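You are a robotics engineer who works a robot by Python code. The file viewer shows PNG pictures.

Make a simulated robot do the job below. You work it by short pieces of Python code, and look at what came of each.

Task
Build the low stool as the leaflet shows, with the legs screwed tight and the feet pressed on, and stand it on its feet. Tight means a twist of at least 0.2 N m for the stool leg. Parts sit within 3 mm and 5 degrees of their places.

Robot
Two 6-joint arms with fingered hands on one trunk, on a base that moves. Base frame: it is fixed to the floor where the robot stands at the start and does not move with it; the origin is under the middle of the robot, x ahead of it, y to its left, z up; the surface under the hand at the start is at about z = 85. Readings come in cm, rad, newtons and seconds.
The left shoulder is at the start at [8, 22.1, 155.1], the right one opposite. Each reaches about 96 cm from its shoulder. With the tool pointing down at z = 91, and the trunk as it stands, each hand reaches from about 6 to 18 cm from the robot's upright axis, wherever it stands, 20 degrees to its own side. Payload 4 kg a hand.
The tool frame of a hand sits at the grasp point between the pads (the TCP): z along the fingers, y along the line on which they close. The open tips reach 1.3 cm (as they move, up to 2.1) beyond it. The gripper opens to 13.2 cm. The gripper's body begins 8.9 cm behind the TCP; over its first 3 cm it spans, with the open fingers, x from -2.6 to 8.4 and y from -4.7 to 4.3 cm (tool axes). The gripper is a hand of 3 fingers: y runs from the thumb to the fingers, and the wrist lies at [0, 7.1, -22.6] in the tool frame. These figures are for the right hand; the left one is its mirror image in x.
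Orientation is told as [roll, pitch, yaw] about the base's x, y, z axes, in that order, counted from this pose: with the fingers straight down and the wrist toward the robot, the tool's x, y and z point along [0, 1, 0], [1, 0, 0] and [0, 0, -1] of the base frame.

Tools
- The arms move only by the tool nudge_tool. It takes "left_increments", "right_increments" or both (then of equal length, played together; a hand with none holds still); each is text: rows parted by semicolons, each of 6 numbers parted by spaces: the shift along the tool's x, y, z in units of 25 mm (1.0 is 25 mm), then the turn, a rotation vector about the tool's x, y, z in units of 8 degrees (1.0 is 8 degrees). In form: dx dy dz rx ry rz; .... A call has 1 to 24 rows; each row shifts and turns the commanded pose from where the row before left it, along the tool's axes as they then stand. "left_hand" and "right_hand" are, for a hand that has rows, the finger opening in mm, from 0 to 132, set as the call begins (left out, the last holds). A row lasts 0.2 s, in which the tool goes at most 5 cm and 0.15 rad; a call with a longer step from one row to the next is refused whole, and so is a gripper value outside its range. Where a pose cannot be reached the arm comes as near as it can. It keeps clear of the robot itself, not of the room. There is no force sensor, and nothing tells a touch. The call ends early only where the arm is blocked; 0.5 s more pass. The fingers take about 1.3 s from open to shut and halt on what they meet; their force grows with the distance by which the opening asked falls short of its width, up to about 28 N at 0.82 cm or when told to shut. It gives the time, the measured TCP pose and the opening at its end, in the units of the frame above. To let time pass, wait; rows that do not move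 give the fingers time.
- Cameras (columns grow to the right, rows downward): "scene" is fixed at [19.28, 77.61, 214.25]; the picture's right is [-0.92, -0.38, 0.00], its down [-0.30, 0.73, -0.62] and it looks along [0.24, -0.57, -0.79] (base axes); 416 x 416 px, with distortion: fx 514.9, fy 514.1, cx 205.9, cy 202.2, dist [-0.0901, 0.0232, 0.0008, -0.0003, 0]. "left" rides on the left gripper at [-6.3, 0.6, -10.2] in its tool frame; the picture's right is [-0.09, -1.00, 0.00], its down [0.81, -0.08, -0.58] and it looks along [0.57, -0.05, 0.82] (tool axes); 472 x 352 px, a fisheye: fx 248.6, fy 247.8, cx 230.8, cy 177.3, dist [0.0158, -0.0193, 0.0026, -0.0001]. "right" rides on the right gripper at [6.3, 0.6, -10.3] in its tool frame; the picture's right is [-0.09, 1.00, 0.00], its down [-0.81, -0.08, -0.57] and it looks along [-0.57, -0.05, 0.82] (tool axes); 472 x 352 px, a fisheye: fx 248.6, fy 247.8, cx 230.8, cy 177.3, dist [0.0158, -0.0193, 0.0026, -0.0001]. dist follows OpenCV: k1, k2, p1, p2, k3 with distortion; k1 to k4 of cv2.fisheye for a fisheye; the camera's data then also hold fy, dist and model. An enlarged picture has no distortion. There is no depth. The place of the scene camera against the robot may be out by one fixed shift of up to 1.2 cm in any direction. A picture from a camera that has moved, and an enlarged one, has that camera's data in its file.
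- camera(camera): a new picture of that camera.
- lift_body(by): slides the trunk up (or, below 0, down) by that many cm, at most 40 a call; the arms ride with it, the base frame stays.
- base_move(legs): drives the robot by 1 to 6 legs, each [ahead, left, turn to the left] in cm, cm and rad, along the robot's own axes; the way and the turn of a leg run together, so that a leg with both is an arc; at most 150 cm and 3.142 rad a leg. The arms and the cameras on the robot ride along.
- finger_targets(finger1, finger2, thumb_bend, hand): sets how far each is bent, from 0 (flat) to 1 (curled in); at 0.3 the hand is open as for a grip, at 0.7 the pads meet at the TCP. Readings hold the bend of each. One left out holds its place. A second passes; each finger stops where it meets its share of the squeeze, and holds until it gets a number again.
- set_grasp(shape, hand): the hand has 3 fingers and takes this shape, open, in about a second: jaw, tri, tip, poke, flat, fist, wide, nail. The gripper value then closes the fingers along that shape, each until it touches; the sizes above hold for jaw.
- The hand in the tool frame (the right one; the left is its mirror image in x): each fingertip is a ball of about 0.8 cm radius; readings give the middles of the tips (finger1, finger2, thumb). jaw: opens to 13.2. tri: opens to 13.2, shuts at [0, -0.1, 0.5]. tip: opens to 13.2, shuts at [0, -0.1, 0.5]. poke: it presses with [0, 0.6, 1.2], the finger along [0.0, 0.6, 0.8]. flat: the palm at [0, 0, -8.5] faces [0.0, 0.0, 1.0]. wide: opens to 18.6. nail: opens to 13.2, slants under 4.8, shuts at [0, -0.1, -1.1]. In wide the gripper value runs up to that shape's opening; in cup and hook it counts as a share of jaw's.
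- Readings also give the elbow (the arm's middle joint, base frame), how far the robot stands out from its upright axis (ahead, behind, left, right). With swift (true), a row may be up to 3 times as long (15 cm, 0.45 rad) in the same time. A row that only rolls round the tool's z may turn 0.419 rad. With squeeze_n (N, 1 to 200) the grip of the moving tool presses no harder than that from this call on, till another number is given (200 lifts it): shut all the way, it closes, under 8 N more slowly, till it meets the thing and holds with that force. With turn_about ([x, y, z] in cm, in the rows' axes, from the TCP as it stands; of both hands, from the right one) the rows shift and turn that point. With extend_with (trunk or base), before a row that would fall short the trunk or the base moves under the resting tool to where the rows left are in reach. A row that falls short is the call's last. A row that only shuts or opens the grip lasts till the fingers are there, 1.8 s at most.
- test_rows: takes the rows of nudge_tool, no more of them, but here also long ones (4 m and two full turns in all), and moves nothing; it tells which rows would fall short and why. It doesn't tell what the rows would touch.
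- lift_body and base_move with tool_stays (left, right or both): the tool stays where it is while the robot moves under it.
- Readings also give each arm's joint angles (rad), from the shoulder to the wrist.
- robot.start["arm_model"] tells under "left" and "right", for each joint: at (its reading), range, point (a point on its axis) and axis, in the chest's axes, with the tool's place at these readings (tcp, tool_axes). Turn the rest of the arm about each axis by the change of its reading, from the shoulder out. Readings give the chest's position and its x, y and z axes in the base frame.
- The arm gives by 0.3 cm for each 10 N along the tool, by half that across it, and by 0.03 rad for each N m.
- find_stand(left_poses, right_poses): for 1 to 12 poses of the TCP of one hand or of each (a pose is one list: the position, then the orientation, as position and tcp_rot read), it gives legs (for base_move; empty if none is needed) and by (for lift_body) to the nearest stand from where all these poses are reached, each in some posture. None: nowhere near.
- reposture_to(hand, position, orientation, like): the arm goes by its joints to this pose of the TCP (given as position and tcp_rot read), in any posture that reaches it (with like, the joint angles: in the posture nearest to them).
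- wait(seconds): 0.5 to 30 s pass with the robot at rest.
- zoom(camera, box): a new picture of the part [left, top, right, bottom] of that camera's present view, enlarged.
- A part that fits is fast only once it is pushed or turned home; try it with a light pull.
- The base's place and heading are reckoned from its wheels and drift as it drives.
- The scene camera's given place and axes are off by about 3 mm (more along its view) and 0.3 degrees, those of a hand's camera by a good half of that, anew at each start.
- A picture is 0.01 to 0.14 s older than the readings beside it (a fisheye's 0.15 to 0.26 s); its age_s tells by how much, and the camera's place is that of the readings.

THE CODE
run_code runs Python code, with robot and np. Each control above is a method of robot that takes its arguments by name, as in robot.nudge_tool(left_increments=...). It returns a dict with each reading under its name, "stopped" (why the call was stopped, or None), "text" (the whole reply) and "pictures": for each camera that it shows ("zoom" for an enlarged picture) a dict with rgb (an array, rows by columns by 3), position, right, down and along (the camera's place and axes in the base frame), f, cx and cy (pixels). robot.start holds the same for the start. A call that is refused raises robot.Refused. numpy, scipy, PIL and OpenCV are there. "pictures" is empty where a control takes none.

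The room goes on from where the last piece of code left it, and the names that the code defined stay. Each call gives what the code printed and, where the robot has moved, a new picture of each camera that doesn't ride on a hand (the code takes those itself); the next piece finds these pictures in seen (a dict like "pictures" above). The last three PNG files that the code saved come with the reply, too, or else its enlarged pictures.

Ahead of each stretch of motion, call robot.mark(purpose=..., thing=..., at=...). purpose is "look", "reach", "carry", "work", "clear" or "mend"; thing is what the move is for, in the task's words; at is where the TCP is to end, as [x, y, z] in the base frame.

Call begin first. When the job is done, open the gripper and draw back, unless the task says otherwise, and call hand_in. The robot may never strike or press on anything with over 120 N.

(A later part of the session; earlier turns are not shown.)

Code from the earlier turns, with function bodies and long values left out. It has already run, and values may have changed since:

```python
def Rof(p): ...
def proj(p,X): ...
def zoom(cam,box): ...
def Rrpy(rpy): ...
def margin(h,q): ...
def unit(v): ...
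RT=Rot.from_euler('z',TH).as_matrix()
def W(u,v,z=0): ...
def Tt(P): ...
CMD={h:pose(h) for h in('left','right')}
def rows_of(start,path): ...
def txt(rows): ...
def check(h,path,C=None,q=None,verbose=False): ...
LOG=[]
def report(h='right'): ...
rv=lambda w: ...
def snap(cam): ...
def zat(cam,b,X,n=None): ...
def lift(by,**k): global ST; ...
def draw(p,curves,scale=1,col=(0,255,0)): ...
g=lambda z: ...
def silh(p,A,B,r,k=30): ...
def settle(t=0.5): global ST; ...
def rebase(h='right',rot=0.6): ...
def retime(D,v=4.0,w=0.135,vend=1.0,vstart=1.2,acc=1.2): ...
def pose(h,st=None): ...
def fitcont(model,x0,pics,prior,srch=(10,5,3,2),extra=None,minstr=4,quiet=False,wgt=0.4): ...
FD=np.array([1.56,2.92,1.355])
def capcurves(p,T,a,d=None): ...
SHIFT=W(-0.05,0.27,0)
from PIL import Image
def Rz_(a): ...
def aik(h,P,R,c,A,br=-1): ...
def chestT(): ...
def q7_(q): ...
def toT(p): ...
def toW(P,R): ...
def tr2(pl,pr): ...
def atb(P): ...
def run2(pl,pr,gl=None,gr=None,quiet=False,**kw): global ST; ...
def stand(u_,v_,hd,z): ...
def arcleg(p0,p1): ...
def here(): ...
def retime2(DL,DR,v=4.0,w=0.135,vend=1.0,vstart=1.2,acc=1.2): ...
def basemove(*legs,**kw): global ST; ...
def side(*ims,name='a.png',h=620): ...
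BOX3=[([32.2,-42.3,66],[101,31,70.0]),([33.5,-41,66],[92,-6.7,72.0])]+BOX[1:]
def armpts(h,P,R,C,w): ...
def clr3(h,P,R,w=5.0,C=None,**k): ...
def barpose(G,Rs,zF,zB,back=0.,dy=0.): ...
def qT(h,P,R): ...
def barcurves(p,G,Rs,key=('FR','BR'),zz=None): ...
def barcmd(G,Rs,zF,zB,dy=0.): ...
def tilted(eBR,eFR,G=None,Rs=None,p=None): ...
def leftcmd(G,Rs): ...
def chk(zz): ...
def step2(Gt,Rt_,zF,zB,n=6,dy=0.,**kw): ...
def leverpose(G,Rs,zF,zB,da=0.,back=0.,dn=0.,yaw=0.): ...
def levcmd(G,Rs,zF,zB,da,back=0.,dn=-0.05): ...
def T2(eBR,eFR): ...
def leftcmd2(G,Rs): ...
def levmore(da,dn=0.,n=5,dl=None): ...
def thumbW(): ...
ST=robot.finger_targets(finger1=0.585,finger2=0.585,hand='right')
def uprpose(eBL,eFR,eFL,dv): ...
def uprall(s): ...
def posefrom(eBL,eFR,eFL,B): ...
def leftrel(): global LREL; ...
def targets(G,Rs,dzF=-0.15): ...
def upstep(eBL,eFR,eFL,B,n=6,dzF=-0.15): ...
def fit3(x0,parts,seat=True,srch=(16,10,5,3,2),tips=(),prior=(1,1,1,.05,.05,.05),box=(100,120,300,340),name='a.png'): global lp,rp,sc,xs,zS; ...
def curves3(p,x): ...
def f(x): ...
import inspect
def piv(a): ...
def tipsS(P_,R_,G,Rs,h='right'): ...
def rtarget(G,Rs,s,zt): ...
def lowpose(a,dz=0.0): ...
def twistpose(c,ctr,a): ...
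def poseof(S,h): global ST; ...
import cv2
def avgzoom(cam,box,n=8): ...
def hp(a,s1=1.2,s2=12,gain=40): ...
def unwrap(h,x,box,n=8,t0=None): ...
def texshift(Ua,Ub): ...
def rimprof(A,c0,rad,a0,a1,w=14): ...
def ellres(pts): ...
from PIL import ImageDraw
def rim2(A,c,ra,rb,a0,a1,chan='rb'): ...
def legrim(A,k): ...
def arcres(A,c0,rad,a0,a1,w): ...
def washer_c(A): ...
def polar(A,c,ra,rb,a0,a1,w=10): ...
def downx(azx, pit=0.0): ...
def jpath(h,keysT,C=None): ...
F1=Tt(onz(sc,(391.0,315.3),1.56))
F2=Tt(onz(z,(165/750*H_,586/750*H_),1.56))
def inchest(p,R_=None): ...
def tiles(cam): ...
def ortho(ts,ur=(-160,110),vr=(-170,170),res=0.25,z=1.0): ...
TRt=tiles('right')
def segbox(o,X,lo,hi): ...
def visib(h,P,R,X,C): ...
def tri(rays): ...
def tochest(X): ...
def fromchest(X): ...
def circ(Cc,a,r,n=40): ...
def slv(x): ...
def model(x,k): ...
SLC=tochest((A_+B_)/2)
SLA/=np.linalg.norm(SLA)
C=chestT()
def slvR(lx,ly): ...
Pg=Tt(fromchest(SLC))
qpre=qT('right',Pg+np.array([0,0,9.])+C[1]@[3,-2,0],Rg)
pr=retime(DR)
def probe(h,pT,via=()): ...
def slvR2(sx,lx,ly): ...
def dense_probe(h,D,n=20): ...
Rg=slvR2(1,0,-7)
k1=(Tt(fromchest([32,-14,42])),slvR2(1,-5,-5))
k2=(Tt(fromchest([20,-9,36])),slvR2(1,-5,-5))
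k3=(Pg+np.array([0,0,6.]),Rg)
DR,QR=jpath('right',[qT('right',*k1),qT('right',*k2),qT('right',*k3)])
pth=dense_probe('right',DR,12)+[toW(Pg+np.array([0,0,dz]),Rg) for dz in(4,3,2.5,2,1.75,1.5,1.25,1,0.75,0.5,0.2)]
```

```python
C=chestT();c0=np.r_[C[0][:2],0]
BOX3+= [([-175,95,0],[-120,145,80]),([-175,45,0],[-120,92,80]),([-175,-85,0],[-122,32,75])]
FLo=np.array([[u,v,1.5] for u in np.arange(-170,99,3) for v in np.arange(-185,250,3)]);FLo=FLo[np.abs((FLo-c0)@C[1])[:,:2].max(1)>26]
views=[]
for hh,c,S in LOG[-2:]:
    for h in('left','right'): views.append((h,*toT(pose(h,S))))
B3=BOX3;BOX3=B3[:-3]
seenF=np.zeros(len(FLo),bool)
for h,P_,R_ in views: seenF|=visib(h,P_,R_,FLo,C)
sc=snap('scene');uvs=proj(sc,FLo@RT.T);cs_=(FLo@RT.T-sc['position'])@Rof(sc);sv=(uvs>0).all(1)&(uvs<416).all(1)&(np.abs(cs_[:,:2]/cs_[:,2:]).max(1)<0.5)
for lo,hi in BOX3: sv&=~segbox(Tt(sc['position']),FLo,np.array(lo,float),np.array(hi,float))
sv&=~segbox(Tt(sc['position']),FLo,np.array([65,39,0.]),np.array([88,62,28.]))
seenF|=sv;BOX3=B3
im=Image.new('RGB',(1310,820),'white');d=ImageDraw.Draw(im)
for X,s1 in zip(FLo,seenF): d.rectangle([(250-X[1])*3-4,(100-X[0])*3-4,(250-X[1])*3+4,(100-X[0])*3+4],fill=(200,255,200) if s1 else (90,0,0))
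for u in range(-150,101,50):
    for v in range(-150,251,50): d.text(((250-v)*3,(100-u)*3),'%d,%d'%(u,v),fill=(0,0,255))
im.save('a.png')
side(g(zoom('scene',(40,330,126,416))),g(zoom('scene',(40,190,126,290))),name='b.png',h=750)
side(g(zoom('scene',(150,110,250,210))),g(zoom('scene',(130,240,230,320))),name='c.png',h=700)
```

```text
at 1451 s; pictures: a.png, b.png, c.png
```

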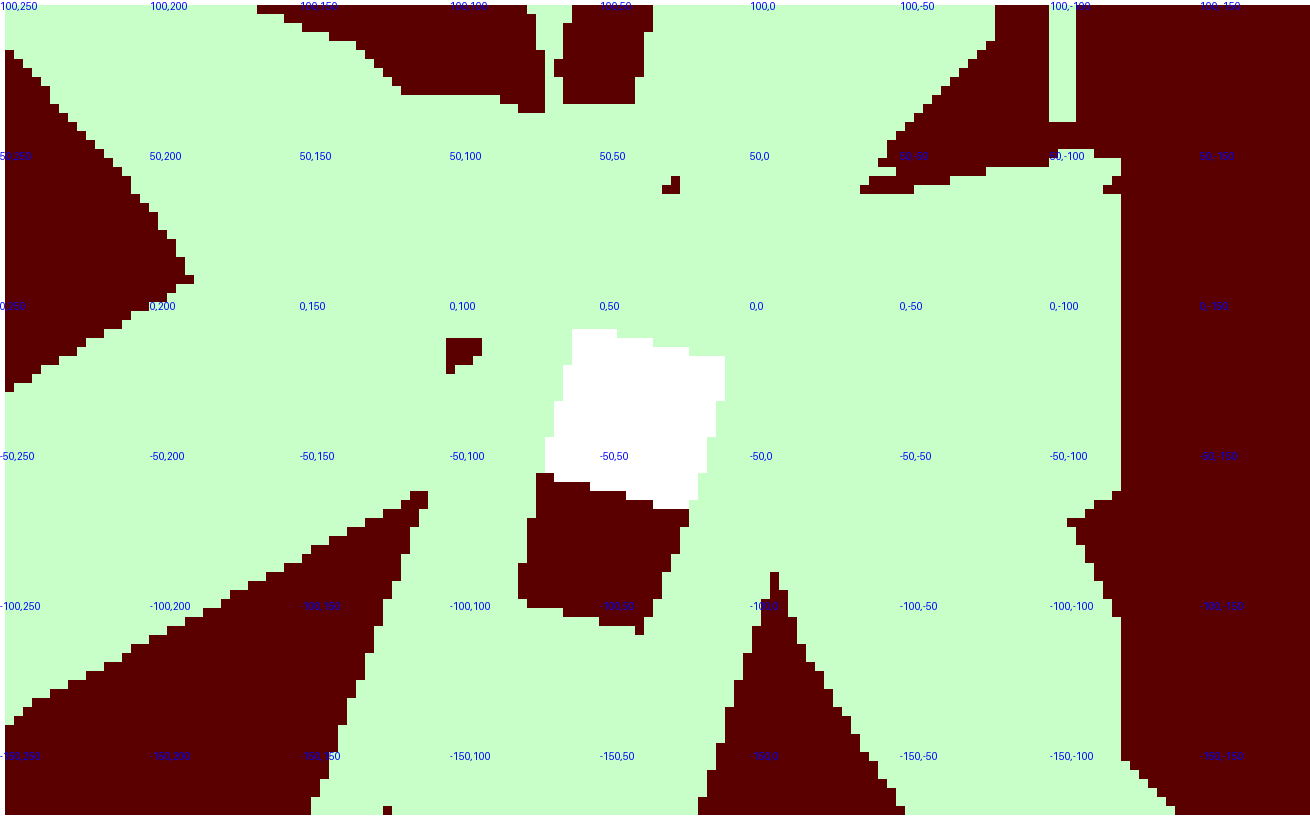

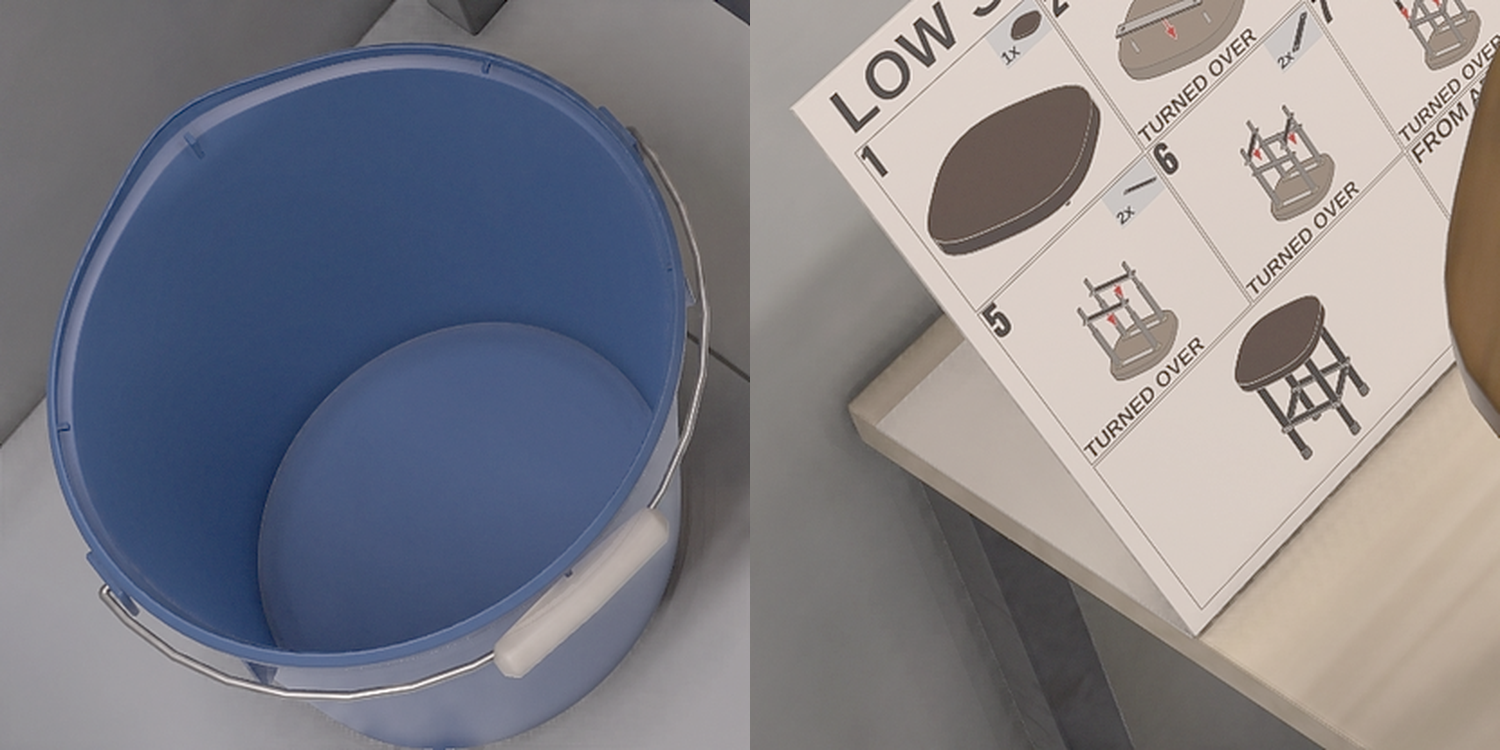

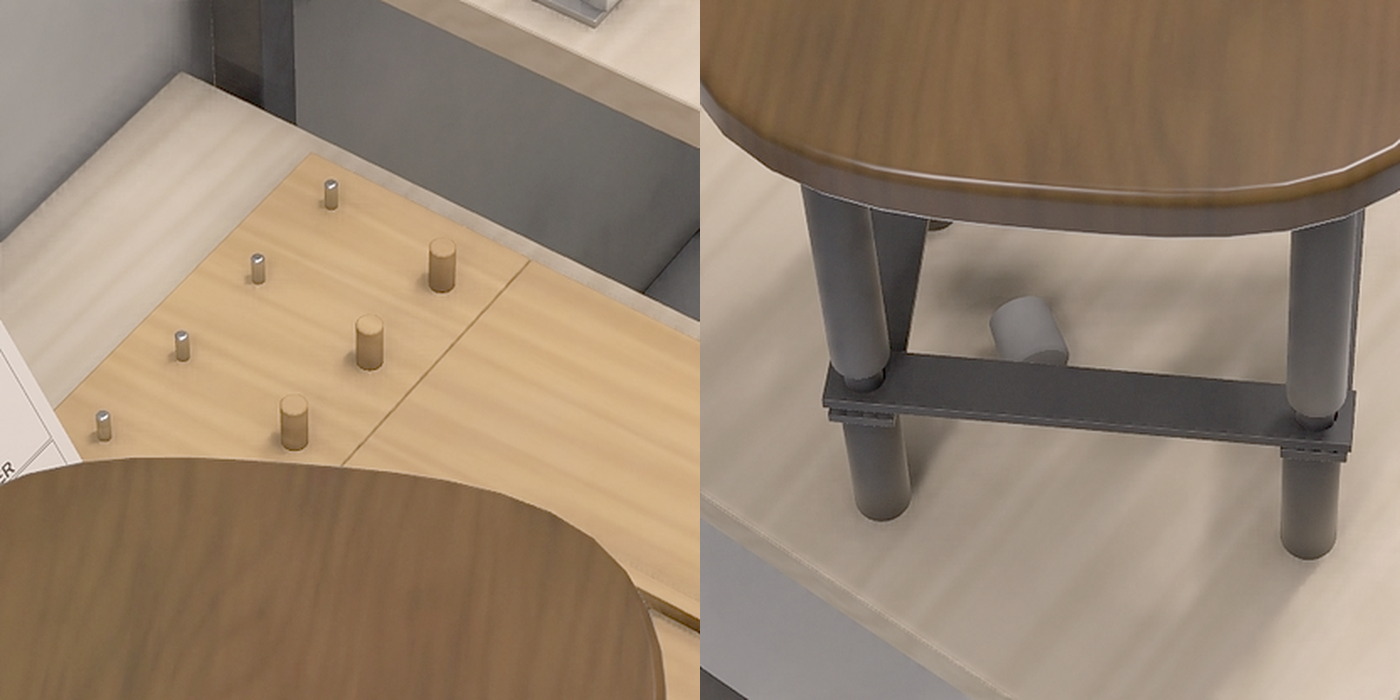

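```python
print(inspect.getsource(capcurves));print(FD,SHIFT)
def lyfoot(p,x,r=1.56,L=2.92,zf=0.0):
    a=np.array([np.cos(x[2]),np.sin(x[2]),0])@RT.T;c=W(x[0],x[1],zf+r);O=c+a*L/2;B=c-a*L/2
    cs=silh(p,O-a*0.2,B+a*0.3,r,14);v=p['position']-c
    for Cc,n,rr in((O,a,r-0.03),(B+a*0.12,-a,r-0.08)):
        pts=circ(Cc,a,rr,48)
        if v@n<0: pts=pts[((pts-Cc)@(v-a*(v@a)))>0.25*rr*np.linalg.norm(v-a*(v@a))];pts=pts[np.argsort(np.arctan2((pts-Cc)@np.cross(a,v),(pts-Cc)@v))]
        cs.append(pts)
    if v@a>0.15*np.linalg.norm(v): cs.append(circ(O,a,0.85,30))
    return cs
def fitly(pics,x0,zf=0.0,srch=(14,8,4,2),name='a.png',pz=0.02):
    x=fitcont(lambda x,k:lyfoot(pics[k],x,zf=zf+x[3]),np.r_[x0[:3],0.],pics,np.array([1,1,.3,pz]),srch=srch,minstr=1.2)
    side(*[draw(dict(p,rgb=g(p)),lyfoot(p,x,zf=zf+x[3]),600/p['rgb'].shape[0]) for p in pics],name=name,h=600);print('foot',x[:2],'opening az %.1f'%np.degrees(x[2]),'dz',x[3].round(2));return x
zs=zat('scene',sc,W(*F1),24)
xF1=fitly([zs],[F1[0],F1[1],np.radians(-90)],srch=(30,16,8,4))
best=max([t for t in TRt[:-1] if (lambda uv:(uv>30).all() and (uv<440).all())(proj(t,W(*F2)))],key=lambda t:t['f']);uv=proj(best,W(*F2));print(uv)
def crop(p,uv,n,up=6):
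    u0,v0=int(uv[0]-n/2),int(uv[1]-n/2);q=dict(p);q['rgb']=cv2.resize(p['rgb'][v0:v0+n,u0:u0+n],None,fx=up,fy=up,interpolation=cv2.INTER_CUBIC);q['f']=p['f']*up;q['cx']=(p['cx']-u0+0.5)*up-0.5;q['cy']=(p['cy']-v0+0.5)*up-0.5
    if 'fy' in p and p['fy']: q['fy']=p['fy']*up
    return q
cp=crop(best,uv,60);xF2=fitly([cp],[F2[0],F2[1],np.radians(175)],srch=(40,20,10,5),name='b.png')
```

```text
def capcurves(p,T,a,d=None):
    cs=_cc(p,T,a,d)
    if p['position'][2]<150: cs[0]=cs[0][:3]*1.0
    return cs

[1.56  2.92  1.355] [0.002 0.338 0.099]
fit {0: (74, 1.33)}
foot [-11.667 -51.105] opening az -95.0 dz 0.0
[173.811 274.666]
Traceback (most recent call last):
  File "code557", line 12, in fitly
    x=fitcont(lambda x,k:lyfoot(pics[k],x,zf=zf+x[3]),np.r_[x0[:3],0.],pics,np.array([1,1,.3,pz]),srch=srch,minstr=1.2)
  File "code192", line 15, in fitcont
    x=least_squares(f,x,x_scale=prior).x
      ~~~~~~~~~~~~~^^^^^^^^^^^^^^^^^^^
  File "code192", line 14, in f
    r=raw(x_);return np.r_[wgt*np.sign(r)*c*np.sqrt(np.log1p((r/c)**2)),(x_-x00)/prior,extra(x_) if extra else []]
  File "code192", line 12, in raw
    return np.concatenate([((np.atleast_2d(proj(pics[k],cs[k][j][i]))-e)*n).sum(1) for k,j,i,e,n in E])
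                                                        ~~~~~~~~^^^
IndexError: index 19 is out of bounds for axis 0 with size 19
at 1451 s; pictures: a.png
```

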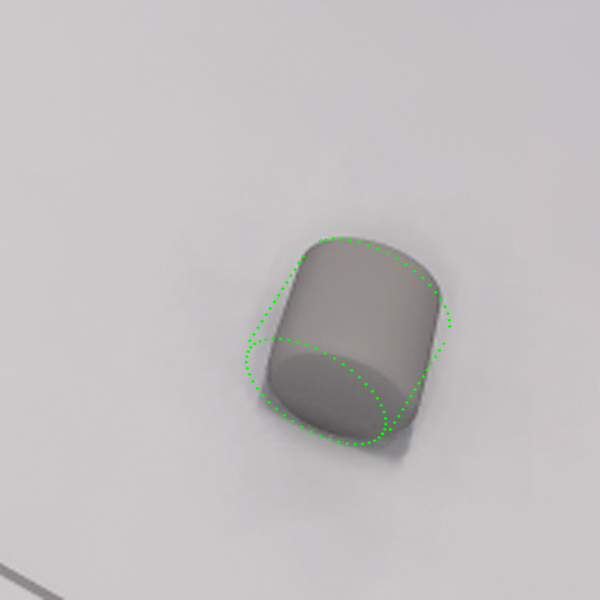

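```python
def footcur(p,c,a,vis=None,r=1.56,L=2.92):
    O=c+a*L/2;B=c-a*L/2;cs=silh(p,O-a*0.2,B+a*0.3,r,14);v=p['position']-c;e1=unit(v-a*(v@a));e2=np.cross(a,e1);vis=(v@a>0) if vis is None else vis
    def arc_(Cc,rr,full): t=np.linspace(-np.pi,np.pi,44) if full else np.linspace(-1.3,1.3,20);return Cc+rr*(np.cos(t)[:,None]*e1+np.sin(t)[:,None]*e2)
    cs+=[arc_(O,r-0.02,vis),arc_(B+a*0.1,r-0.1,not vis)]
    if vis: cs.append(arc_(O,0.87,True))
    return cs
def fitly(pics,x0,zf=0.0,srch=(14,8,4,2),name='a.png',pz=0.02):
    ca=lambda x:(W(x[0],x[1],zf+1.56+x[3]),W(np.cos(x[2]),np.sin(x[2]),0));x0=np.r_[x0[:3],0.]
    vis=[(p['position']-ca(x0)[0])@ca(x0)[1]>0 for p in pics];model=lambda x,k:footcur(pics[k],*ca(x),vis[k])
    x=fitcont(model,x0,pics,np.array([1,1,.3,pz]),srch=srch,minstr=1.2)
    side(*[draw(dict(p,rgb=g(p)),model(x,k),600/p['rgb'].shape[0]) for k,p in enumerate(pics)],name=name,h=600);print('foot',x[:2],'opening az %.1f'%np.degrees(x[2]),'dz',x[3].round(2));return x
xF1=fitly([zs],[-11.8,-51.1,np.radians(-80)],srch=(20,12,8,4))
xF2=fitly([cp],[F2[0],F2[1],np.radians(175)],srch=(40,20,10,5),name='b.png')
```

```text
fit {0: (87, 0.98)}
foot [-11.889 -51.282] opening az -84.4 dz 0.0
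fit {0: (128, 1.2)}
foot [79.95 -9.42] opening az 160.5 dz -0.0
at 1451 s; pictures: a.png, b.png
```

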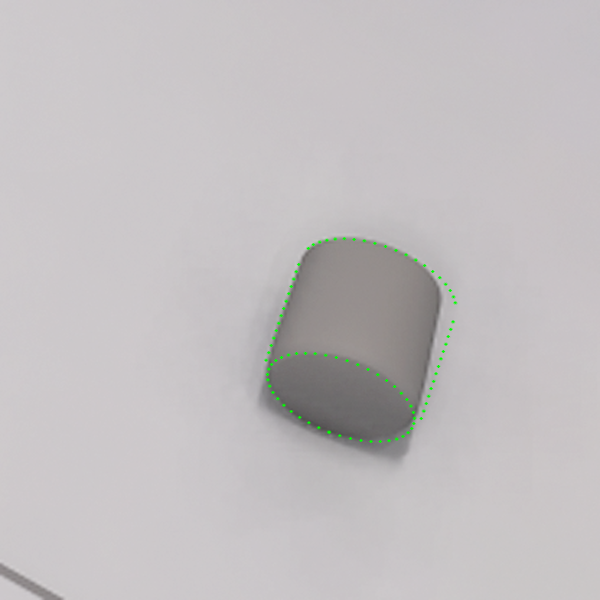

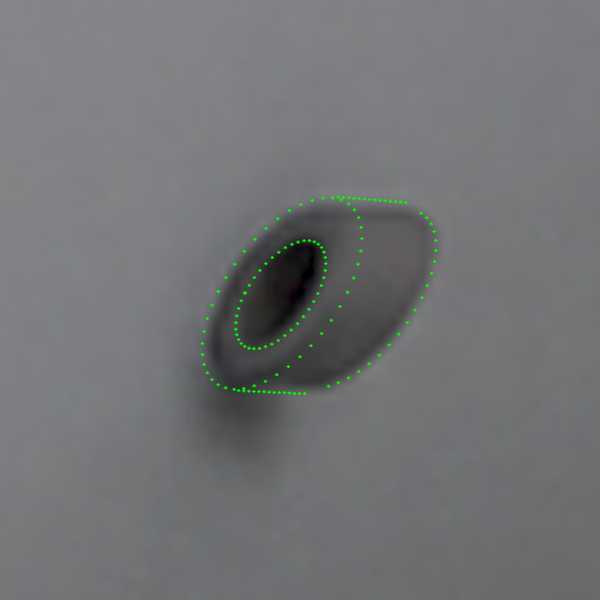

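```python
def fitfree(p,x0,zf=0.0):
    ca=lambda x:(W(x[0],x[1],zf+x[3]),W(np.cos(x[2]),np.sin(x[2]),0));vis=(p['position']-ca(x0)[0])@ca(x0)[1]>0
    model=lambda x,k:footcur(p,*ca(x),vis,r=x[3],L=x[4]);x=fitcont(model,np.array(x0,float),[p],np.array([1,1,.3,.3,.3]),srch=(14,8,4,3),minstr=1.2);print(x);return x,draw(dict(p,rgb=g(p)),model(x,0),600/p['rgb'].shape[0])
xa,ia=fitfree(zs,[-11.8,-51.2,np.radians(-84),1.45,2.9]);xb,ib=fitfree(cp,[80,-9.4,np.radians(160),1.45,2.9]);side(ia,ib,name='a.png',h=600)
for i,(hh,c,S) in enumerate(LOG):
    if S['left_position'][2]<25 or (2.5<S['left_width']<3.4 and i>200): print(i,S['clock'],S['left_position'],S['left_width'],S['left_shape'],S['chest position'],Rrpy(S['left_tcp_rot'])[:,2].round(2),Rrpy(S['left_tcp_rot'])[:,0].round(2),S['left_joint angles'])
```

```text
fit {0: (86, 0.63)}
[-11.839 -51.224  -1.485   1.495   3.187]
fit {0: (127, 0.35)}
[80.151 -9.45   2.778  1.453  3.13 ]
316 1137.5 [55.25, -76.77, 9.75] 5.42 jaw [-19.56, -56.64, 75.11] [ 0. -0. -1.] [-0.46 -0.89  0.  ] [1.506, 0.283, 0.0, 1.168, 0.3, -0.799, 2.676]
317 1142.2 [61.75, -75.83, 2.74] 5.38 jaw [-16.12, -57.44, 75.16] [ 0. -0. -1.] [-0.46 -0.89  0.  ] [1.548, 0.52, 0.0, 0.571, 0.534, -0.485, 2.37]
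318 1146.5 [58.95, -76.24, 7.29] 2.12 jaw [-16.14, -57.44, 75.16] [ 0. -0. -1.] [-0.46 -0.89  0.  ] [1.536, 0.312, 0.0, 1.052, 0.353, -0.728, 2.594]
at 1451 s; pictures: a.png
```

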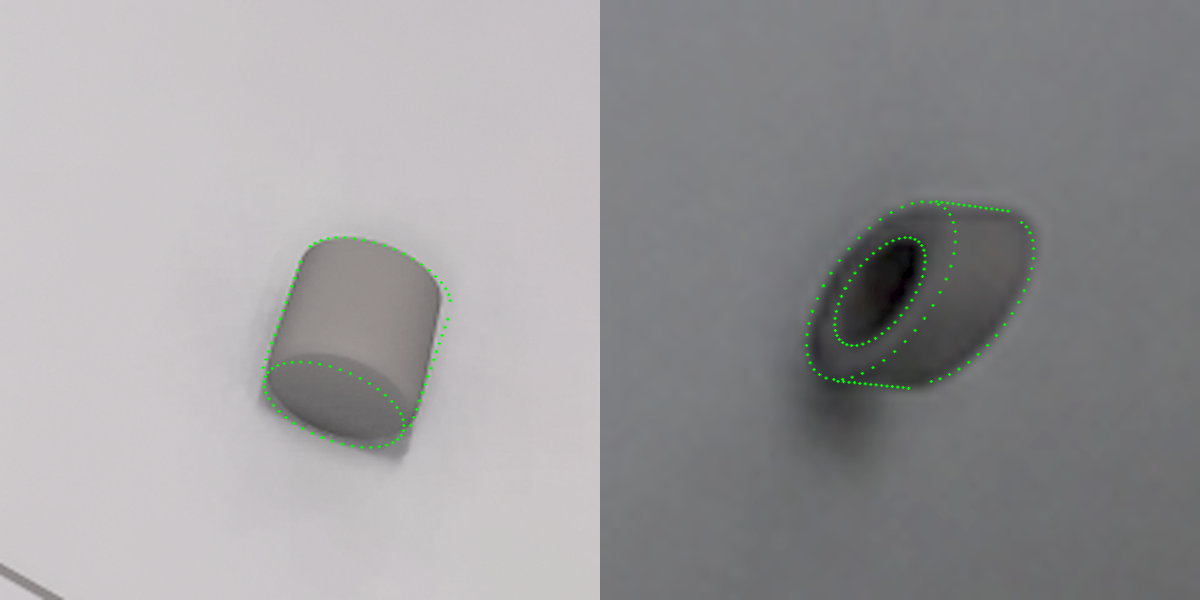

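```python
def pickR(h,azo,lam,camopen=True):
    o=np.array([np.cos(azo),np.sin(azo),0]);dn=np.array([0,0,-1.]);z=-o*np.sin(lam)+dn*np.cos(lam);c=(o*np.cos(lam)+dn*np.sin(lam))*(1 if camopen else -1)
    x_=c if h=='right' else -c;return np.c_[x_,np.cross(z,x_),z]
def basesd(X,B):
    Y=(np.array(X)[...,:2]-B[:2])@Rz_(np.array(B[2]))[:2,:2];q=np.abs(Y-[-1.5,0])-[27-12,26-12];return np.linalg.norm(np.maximum(q,0),axis=-1)+np.minimum(q.max(-1),0)-12
out=[];B0=here();P1=np.array([-11.85,-51.25,1.95])
for h in('left','right'):
    R_=pickR(h,np.radians(-85),np.radians(33));qn=np.array(ST[h+'_joint angles'])
    for hd in np.radians(np.arange(-120,61,15)):
        for u in np.arange(-75,8,5):
            for v in np.arange(-85,20,5):
                B=np.array([u,v,hd])
                if basesd(P1,B)<10 or np.hypot(u-P1[0],v-P1[1])>75: continue
                Cc=stand(u,v,hd,78);ms=[]
                for d in(0,12):
                    q,El,Wc,Sh,ex=aik(h,P1-R_[:,2]*d*0.7+np.array([0,0,d*0.5]),R_,*Cc);ms.append(margin(h,q7_(q))-ex)
                if min(ms)<0.2 or q[0]<-0.7: continue
                if basesd(El,B)<6 and El[2]<36: continue
                if basesd(Wc,B)<9: continue
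                out.append((np.hypot(u-B0[0],v-B0[1])+np.hypot(u+1,v-(5 if h=='left' else -25))+35*abs(hd-B0[2])+35*abs(hd-(0.5 if h=='left' else -0.5))+15*np.abs(q7_(q)-qn).max(),h,u,v,round(np.degrees(hd)),round(min(ms),2),q.round(2)))
out.sort(key=lambda t:t[0])
for h in('left','right'):
    for o in [o for o in out if o[1]==h][:8]: print(round(o[0]),*o[1:])
```

```text
216 left -15 -15 -90 0.34 [-0.23  0.24  1.18  0.84 -1.67  2.08]
216 left -20 -15 -90 0.25 [-0.12  0.22  1.22  0.82 -1.76  2.02]
216 left -10 -15 -90 0.38 [-0.33  0.29  1.12  0.86 -1.58  2.14]
225 left -15 -10 -105 0.29 [ 0.09  0.21  1.22  0.83 -1.72  2.06]
226 left -10 -10 -105 0.37 [-0.02  0.25  1.18  0.85 -1.63  2.12]
226 left -20 -10 -105 0.2 [ 0.2   0.19  1.25  0.8  -1.8   1.98]
227 left -5 -10 -105 0.28 [-0.12  0.3   1.1   0.87 -1.54  2.17]
235 left -10 -5 -120 0.3 [ 0.33  0.23  1.2   0.83 -1.7   2.06]
97 right -25 0 -30 0.24 [ 0.79  0.28  1.12  0.8  -1.77  1.97]
97 right -30 0 -15 0.22 [ 1.07  0.26  1.15  0.8  -1.79  1.96]
99 right -25 -5 -30 0.22 [ 0.76  0.14  1.32  0.82 -1.78  2.03]
100 right -30 -5 -15 0.21 [ 1.04  0.12  1.34  0.81 -1.8   2.02]
101 right -35 0 -15 0.27 [ 0.97  0.31  1.08  0.82 -1.7   2.02]
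102 right -25 -10 -30 0.23 [ 0.72  0.    1.48  0.83 -1.77  2.07]
103 right -30 -5 -30 0.31 [ 0.65  0.19  1.26  0.84 -1.69  2.09]
103 right -30 -10 -15 0.22 [ 1.01 -0.01  1.5   0.82 -1.79  2.06]
at 1451 s; pictures: none, as the robot has not moved
```

```python
B1=np.array([-30,-3,np.radians(-22)]);leg=arcleg(here(),B1);print(leg)
robot.mark(purpose='mend',thing='foot on the floor: drive up to it',at=atb(W(*P1)))
basemove(leg);settle();rebase('left');rebase('right')
TLf3=tiles('left');TRt3=tiles('right')
side(g(TLf3[-1]),g(TRt3[-1]),name='a.png',h=850)
ortho(TLf3,ur=(-200,60),vr=(-50,240)).save('b.png');ortho(TRt3,ur=(-200,60),vr=(-220,70)).save('c.png')
```

```text
[ 21.808 -36.535  -0.133]
right t=1453.6 tab [-16.857 -45.48   48.26 ] yaw_t -125.3 err [ 0.143 -0.144 -0.193] [ 0.001  0.    -0.003] w 11.0 chest z 114.86 stopped: None
left t=1453.6 tab [11.442 11.92  48.94 ] yaw_t 69.0 err [ 0.157 -0.309 -0.214] [-0.001 -0.002  0.   ] w 11.01 chest z 114.86 stopped: None
base [-29.49   -3.341  -0.393] chest axes: [[0.8048, -0.5935, -0.0003], [0.5935, 0.8048, -0.0009], [0.0008, 0.0005, 1.0]]
at 1454 s; pictures: scene, a.png, b.png, c.png
```

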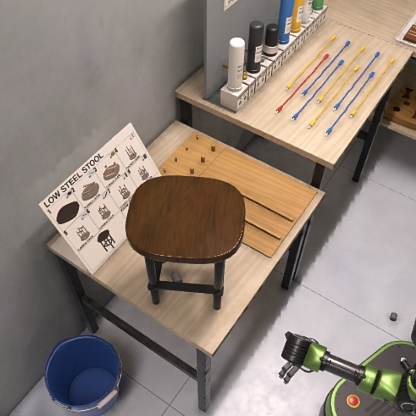

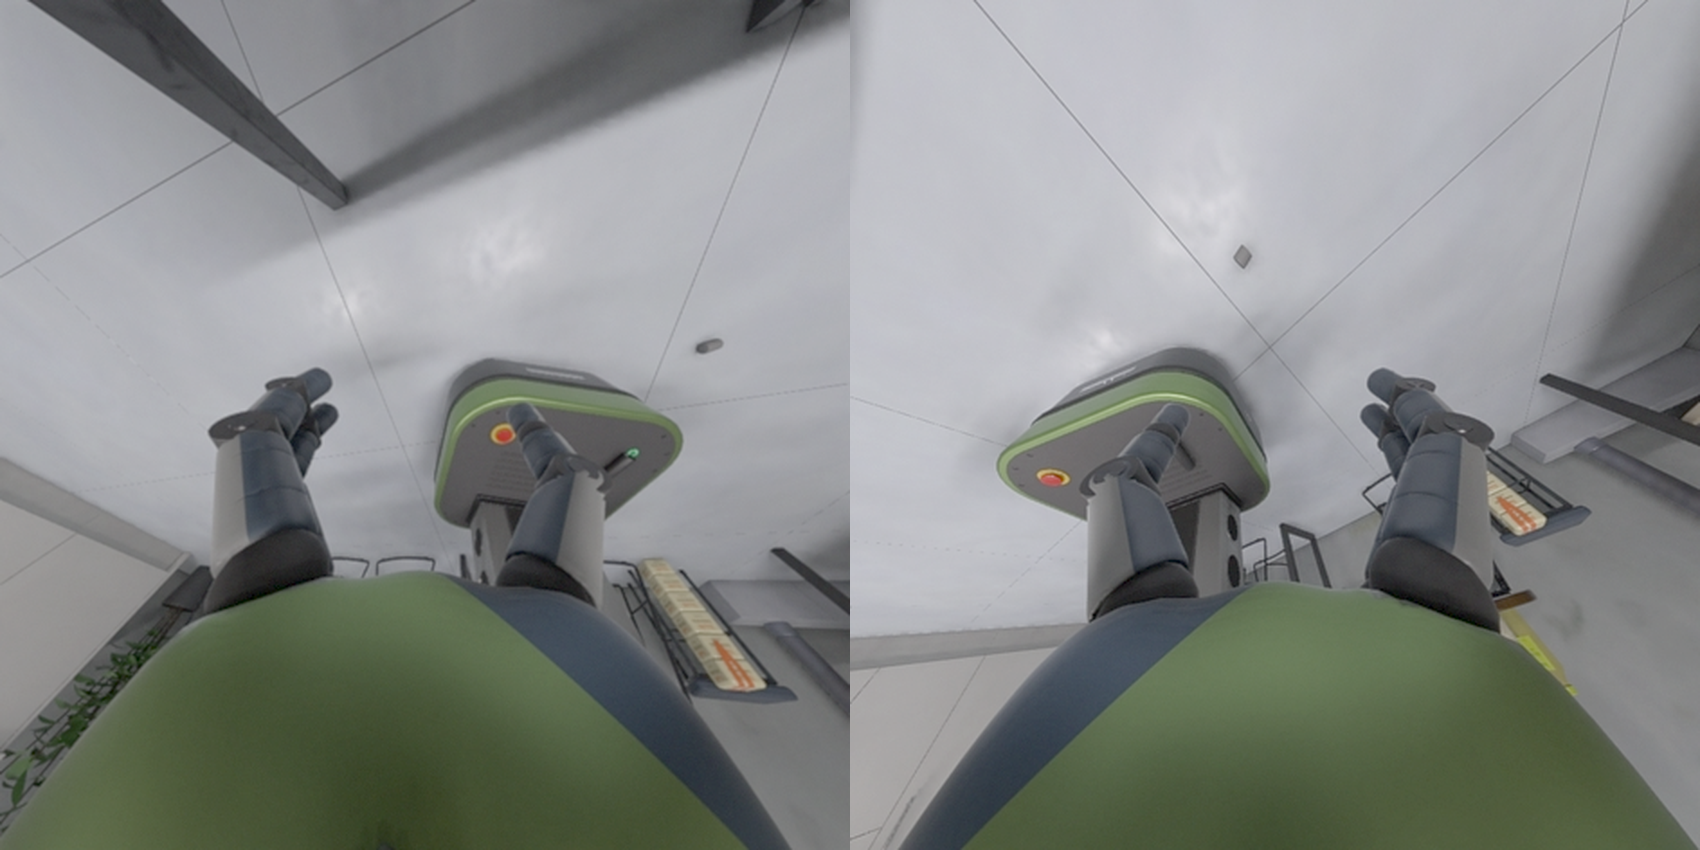

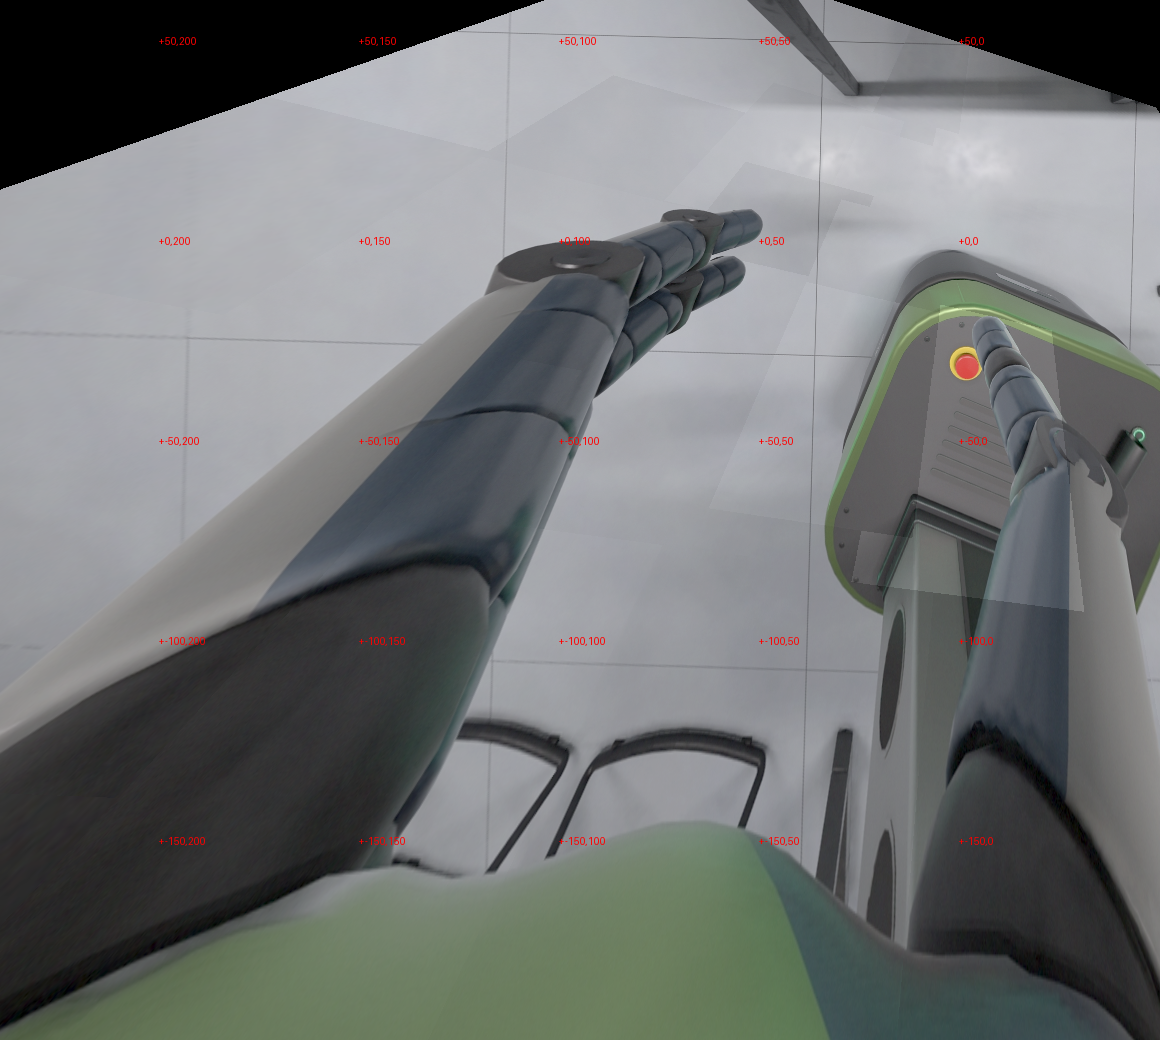

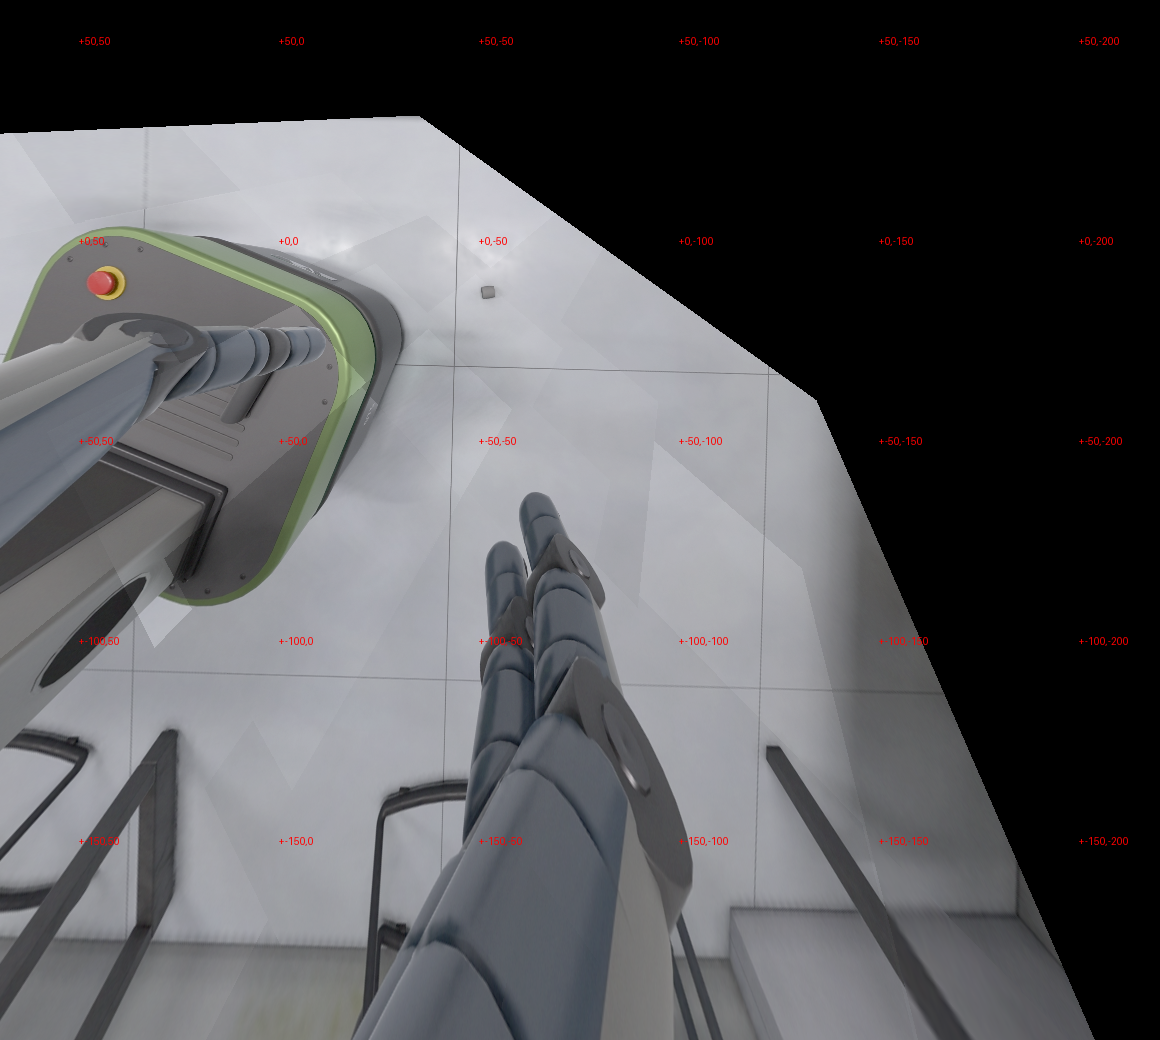

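```python
rp=snap('right');sc=snap('scene')
xF1=fitly([zat('right',rp,W(-11.85,-51.25,1.45),30)],[-11.85,-51.25,np.radians(-85)],srch=(30,16,8,4),name='c.png')
C=chestT();dzT=78-C[0][2]
RgR=pickR('right',xF1[2],np.radians(33));P1=np.r_[xF1[:2],1.95];pre=P1-RgR[:,2]*7+np.array([0,0,3.0])
qR=qT('right',pre-np.array([0,0,dzT]),RgR)
RgL=pickR('left',np.radians(160),np.radians(42));qL=qT('left',np.array([19,-4,54.]),RgL);print(qL,qR)
DL,QL=jpath('left',[qL]);DR,QR=jpath('right',[qR])
for i in range(0,300,42): print(i,Tt(DL[i][0]).round(1),clr3('left',*toT(DL[i]),9),'|',Tt(DR[i][0]).round(1),clr3('right',*toT(DR[i]),9))
pl,pr=retime2(DL,DR,w=0.145);print(len(pl),tr2(pl,pr)[:200])
```

```text
fit {0: (39, 1.25)}
foot [-12.043 -51.595] opening az -89.1 dz -0.0
[-0.482 -0.322  0.     1.786 -0.974 -1.392 -0.617] [ 0.894  0.181  0.     1.138  0.822 -1.638  1.972]
0 [11.3 12.  48.9] (20.3, 13.7, 0.22) | [-16.9 -45.5  48.2] (67.8, 41.0, 0.24)
42 [13.6 12.3 48.2] (20.8, 13.9, 0.28) | [-16.2 -46.7  47.2] (67.8, 40.8, 0.25)
84 [16.1 11.5 48.4] (22.3, 13.7, 0.33) | [-15.5 -47.9  46.5] (67.8, 40.4, 0.27)
126 [18.3  9.5 49.2] (21.7, 12.0, 0.39) | [-14.7 -49.2  46.1] (67.8, 40.5, 0.29)
168 [19.8  6.6 50.3] (23.0, 10.6, 0.44) | [-14.  -50.6  46. ] (67.8, 40.9, 0.31)
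210 [20.4  3.1 51.4] (26.7, 11.2, 0.5) | [-13.3 -52.   46.2] (67.8, 40.1, 0.33)
252 [20.1 -0.4 52.6] (28.1, 13.1, 0.55) | [-12.6 -53.5  46.7] (67.8, 39.8, 0.35)
294 [19.2 -3.6 53.8] (26.4, 14.2, 0.61) | [-12.  -55.1  47.6] (67.8, 39.9, 0.37)
24 every row is in reach
left fingertips at the last pose, as now bent (base frame): [[14.8, -14.6, 52.9], [16.3, -15.6, 54.4], [22.5, -4.5, 53.8]]
right fingertips at the last pose, as now bent (base fr
at 1454 s; pictures: scene, c.png
```

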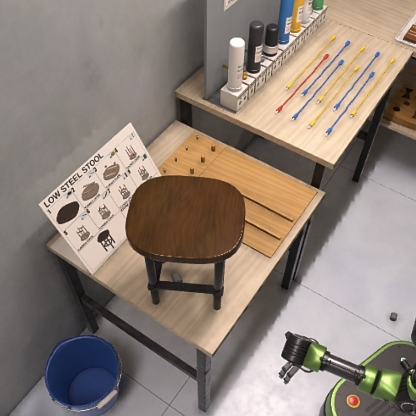

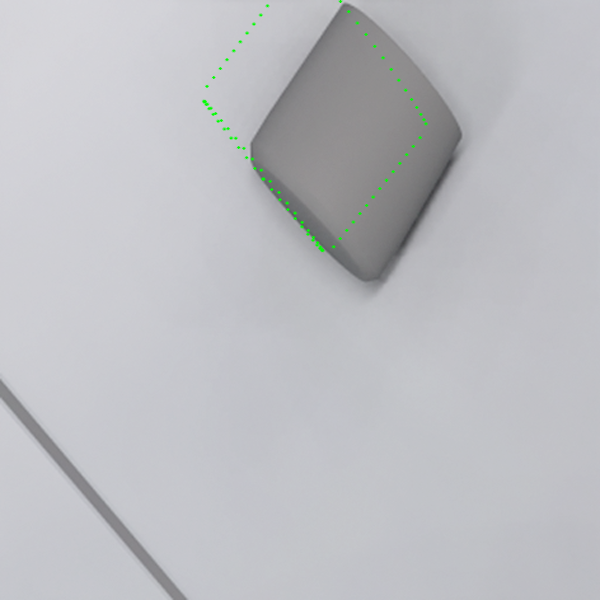

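```python
RgR=pickR('right',np.radians(-85),np.radians(33));P1=np.array([-12.8,-51.7,1.95]);pre=P1-RgR[:,2]*7+np.array([0,0,3.0])
DR,QR=jpath('right',[qT('right',pre-np.array([0,0,dzT]),RgR)]);pl,pr=retime2(DL,DR,w=0.146,vstart=2,vend=1.5)
robot.mark(purpose='reach',thing='foot on the floor',at=atb(W(*P1)))
run2(pl,pr,gl=110,gr=62);settle()
TLf4=tiles('left');side(g(TLf4[-1]),name='a.png',h=900);ortho(TLf4,ur=(-20,110),vr=(-190,130),res=0.22).save('b.png')
```

```text
left t=1459.8 tab [19.13  -3.989 54.06 ] yaw_t -109.8 err [ 0.101 -0.034  0.054] [0.004 0.001 0.003] w 11.01 chest z 114.82 stopped: None
right t=1459.8 tab [-12.386 -55.345  47.74 ] yaw_t 185.0 err [-0.012  0.072  0.047] [0.004 0.005 0.   ] w 6.16 chest z 114.82 stopped: None
at 1460 s; pictures: scene, a.png, b.png
```

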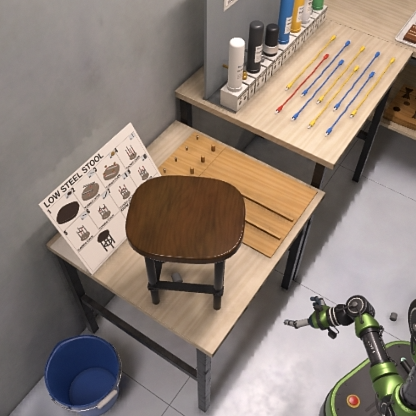

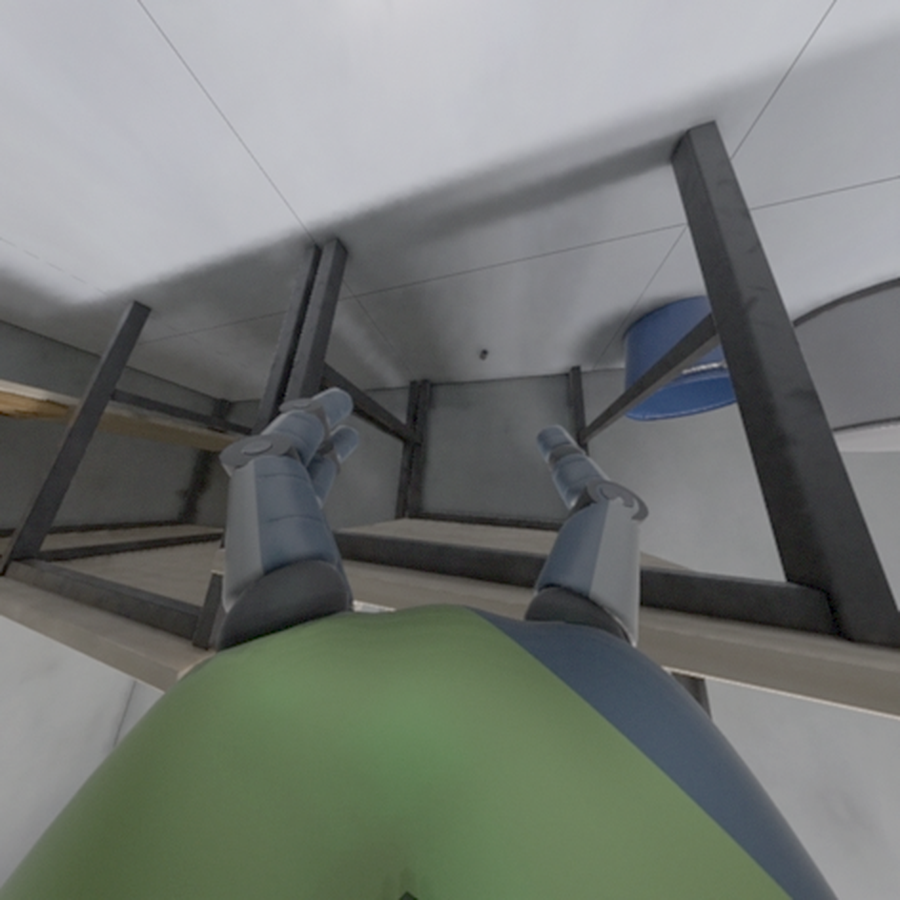

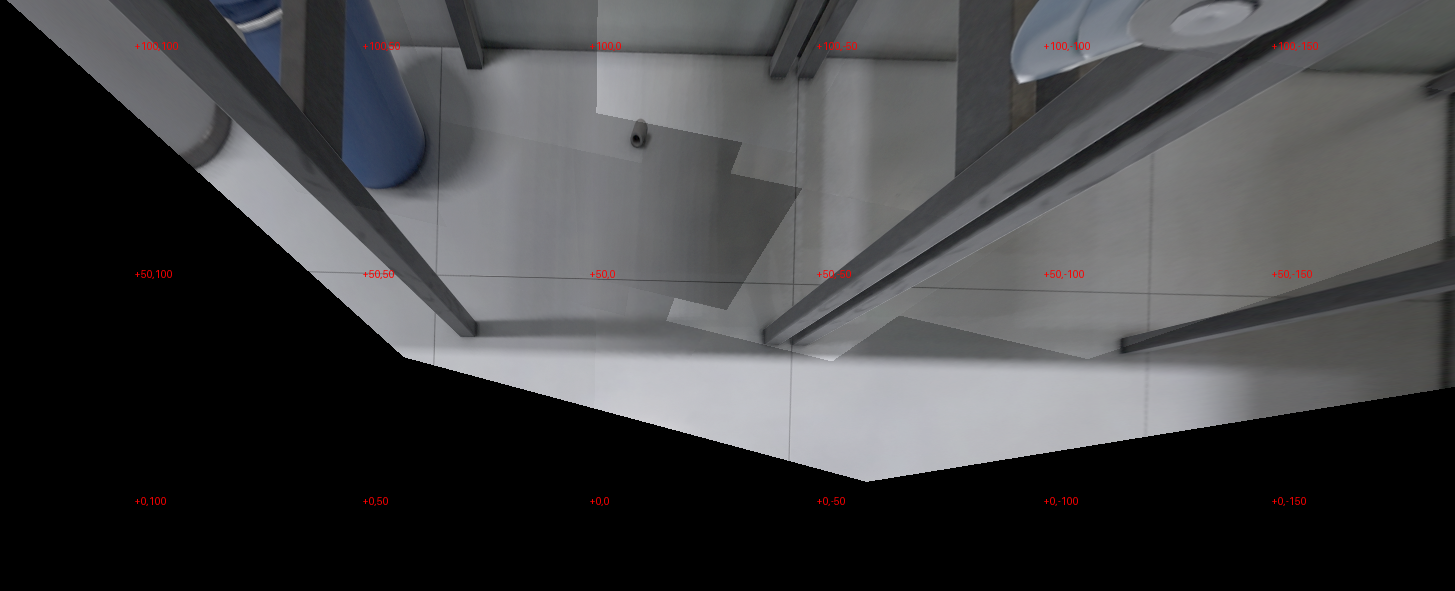

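```python
lift(float(78-chestT()[0][2]));settle();rebase('left');rebase('right');report('left')
rp=snap('right')
def fitly2(pics,x0,zf=0.0,srch=(14,8,4,2),name='a.png',pz=0.02,r=1.45,L=2.95,free=False):
    ca=lambda x:(W(x[0],x[1],zf+r+x[4]+x[3]),W(np.cos(x[2]),np.sin(x[2]),0));x0=np.r_[x0[:3],0.,0,0]
    vis=[(p['position']-ca(x0)[0])@ca(x0)[1]>0 for p in pics];model=lambda x,k:footcur(pics[k],*ca(x),vis[k],r=r+x[4],L=L+x[5])
    x=fitcont(model,x0,pics,np.array([1,1,.3,pz]+([.2,.2] if free else [.003,.003])),srch=srch,minstr=1.2)
    side(*[draw(dict(p,rgb=g(p)),model(x,k),600/p['rgb'].shape[0]) for k,p in enumerate(pics)],name=name,h=600);print('foot',x[:2],'opening az %.1f'%np.degrees(x[2]),'dz',x[3].round(2),'r,L',r+x[4],L+x[5]);return x
z1=zat('right',rp,W(*P1),70)
xF1=fitly2([z1],[P1[0],P1[1],np.radians(-85)],srch=(50,30,16,8,4),free=True)
side(g(rp),name='b.png',h=600)
```

```text
right t=1465.2 tab [-12.369 -55.289  10.93 ] yaw_t 185.0 err [0.005 0.127 0.057] [0.004 0.005 0.   ] w 6.16 chest z 78.12 stopped: None
left t=1465.7 tab [19.224 -3.997 17.09 ] yaw_t -109.8 err [0. 0. 0.] [0.002 0.    0.001] w 11.01 chest z 78.12 stopped: None
fit {0: (106, 1.0)}
foot [-12.75  -51.949] opening az -86.2 dz 0.0 r,L 1.491153301765987 3.3080009563866395
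at 1466 s; pictures: scene, a.png, b.png
```

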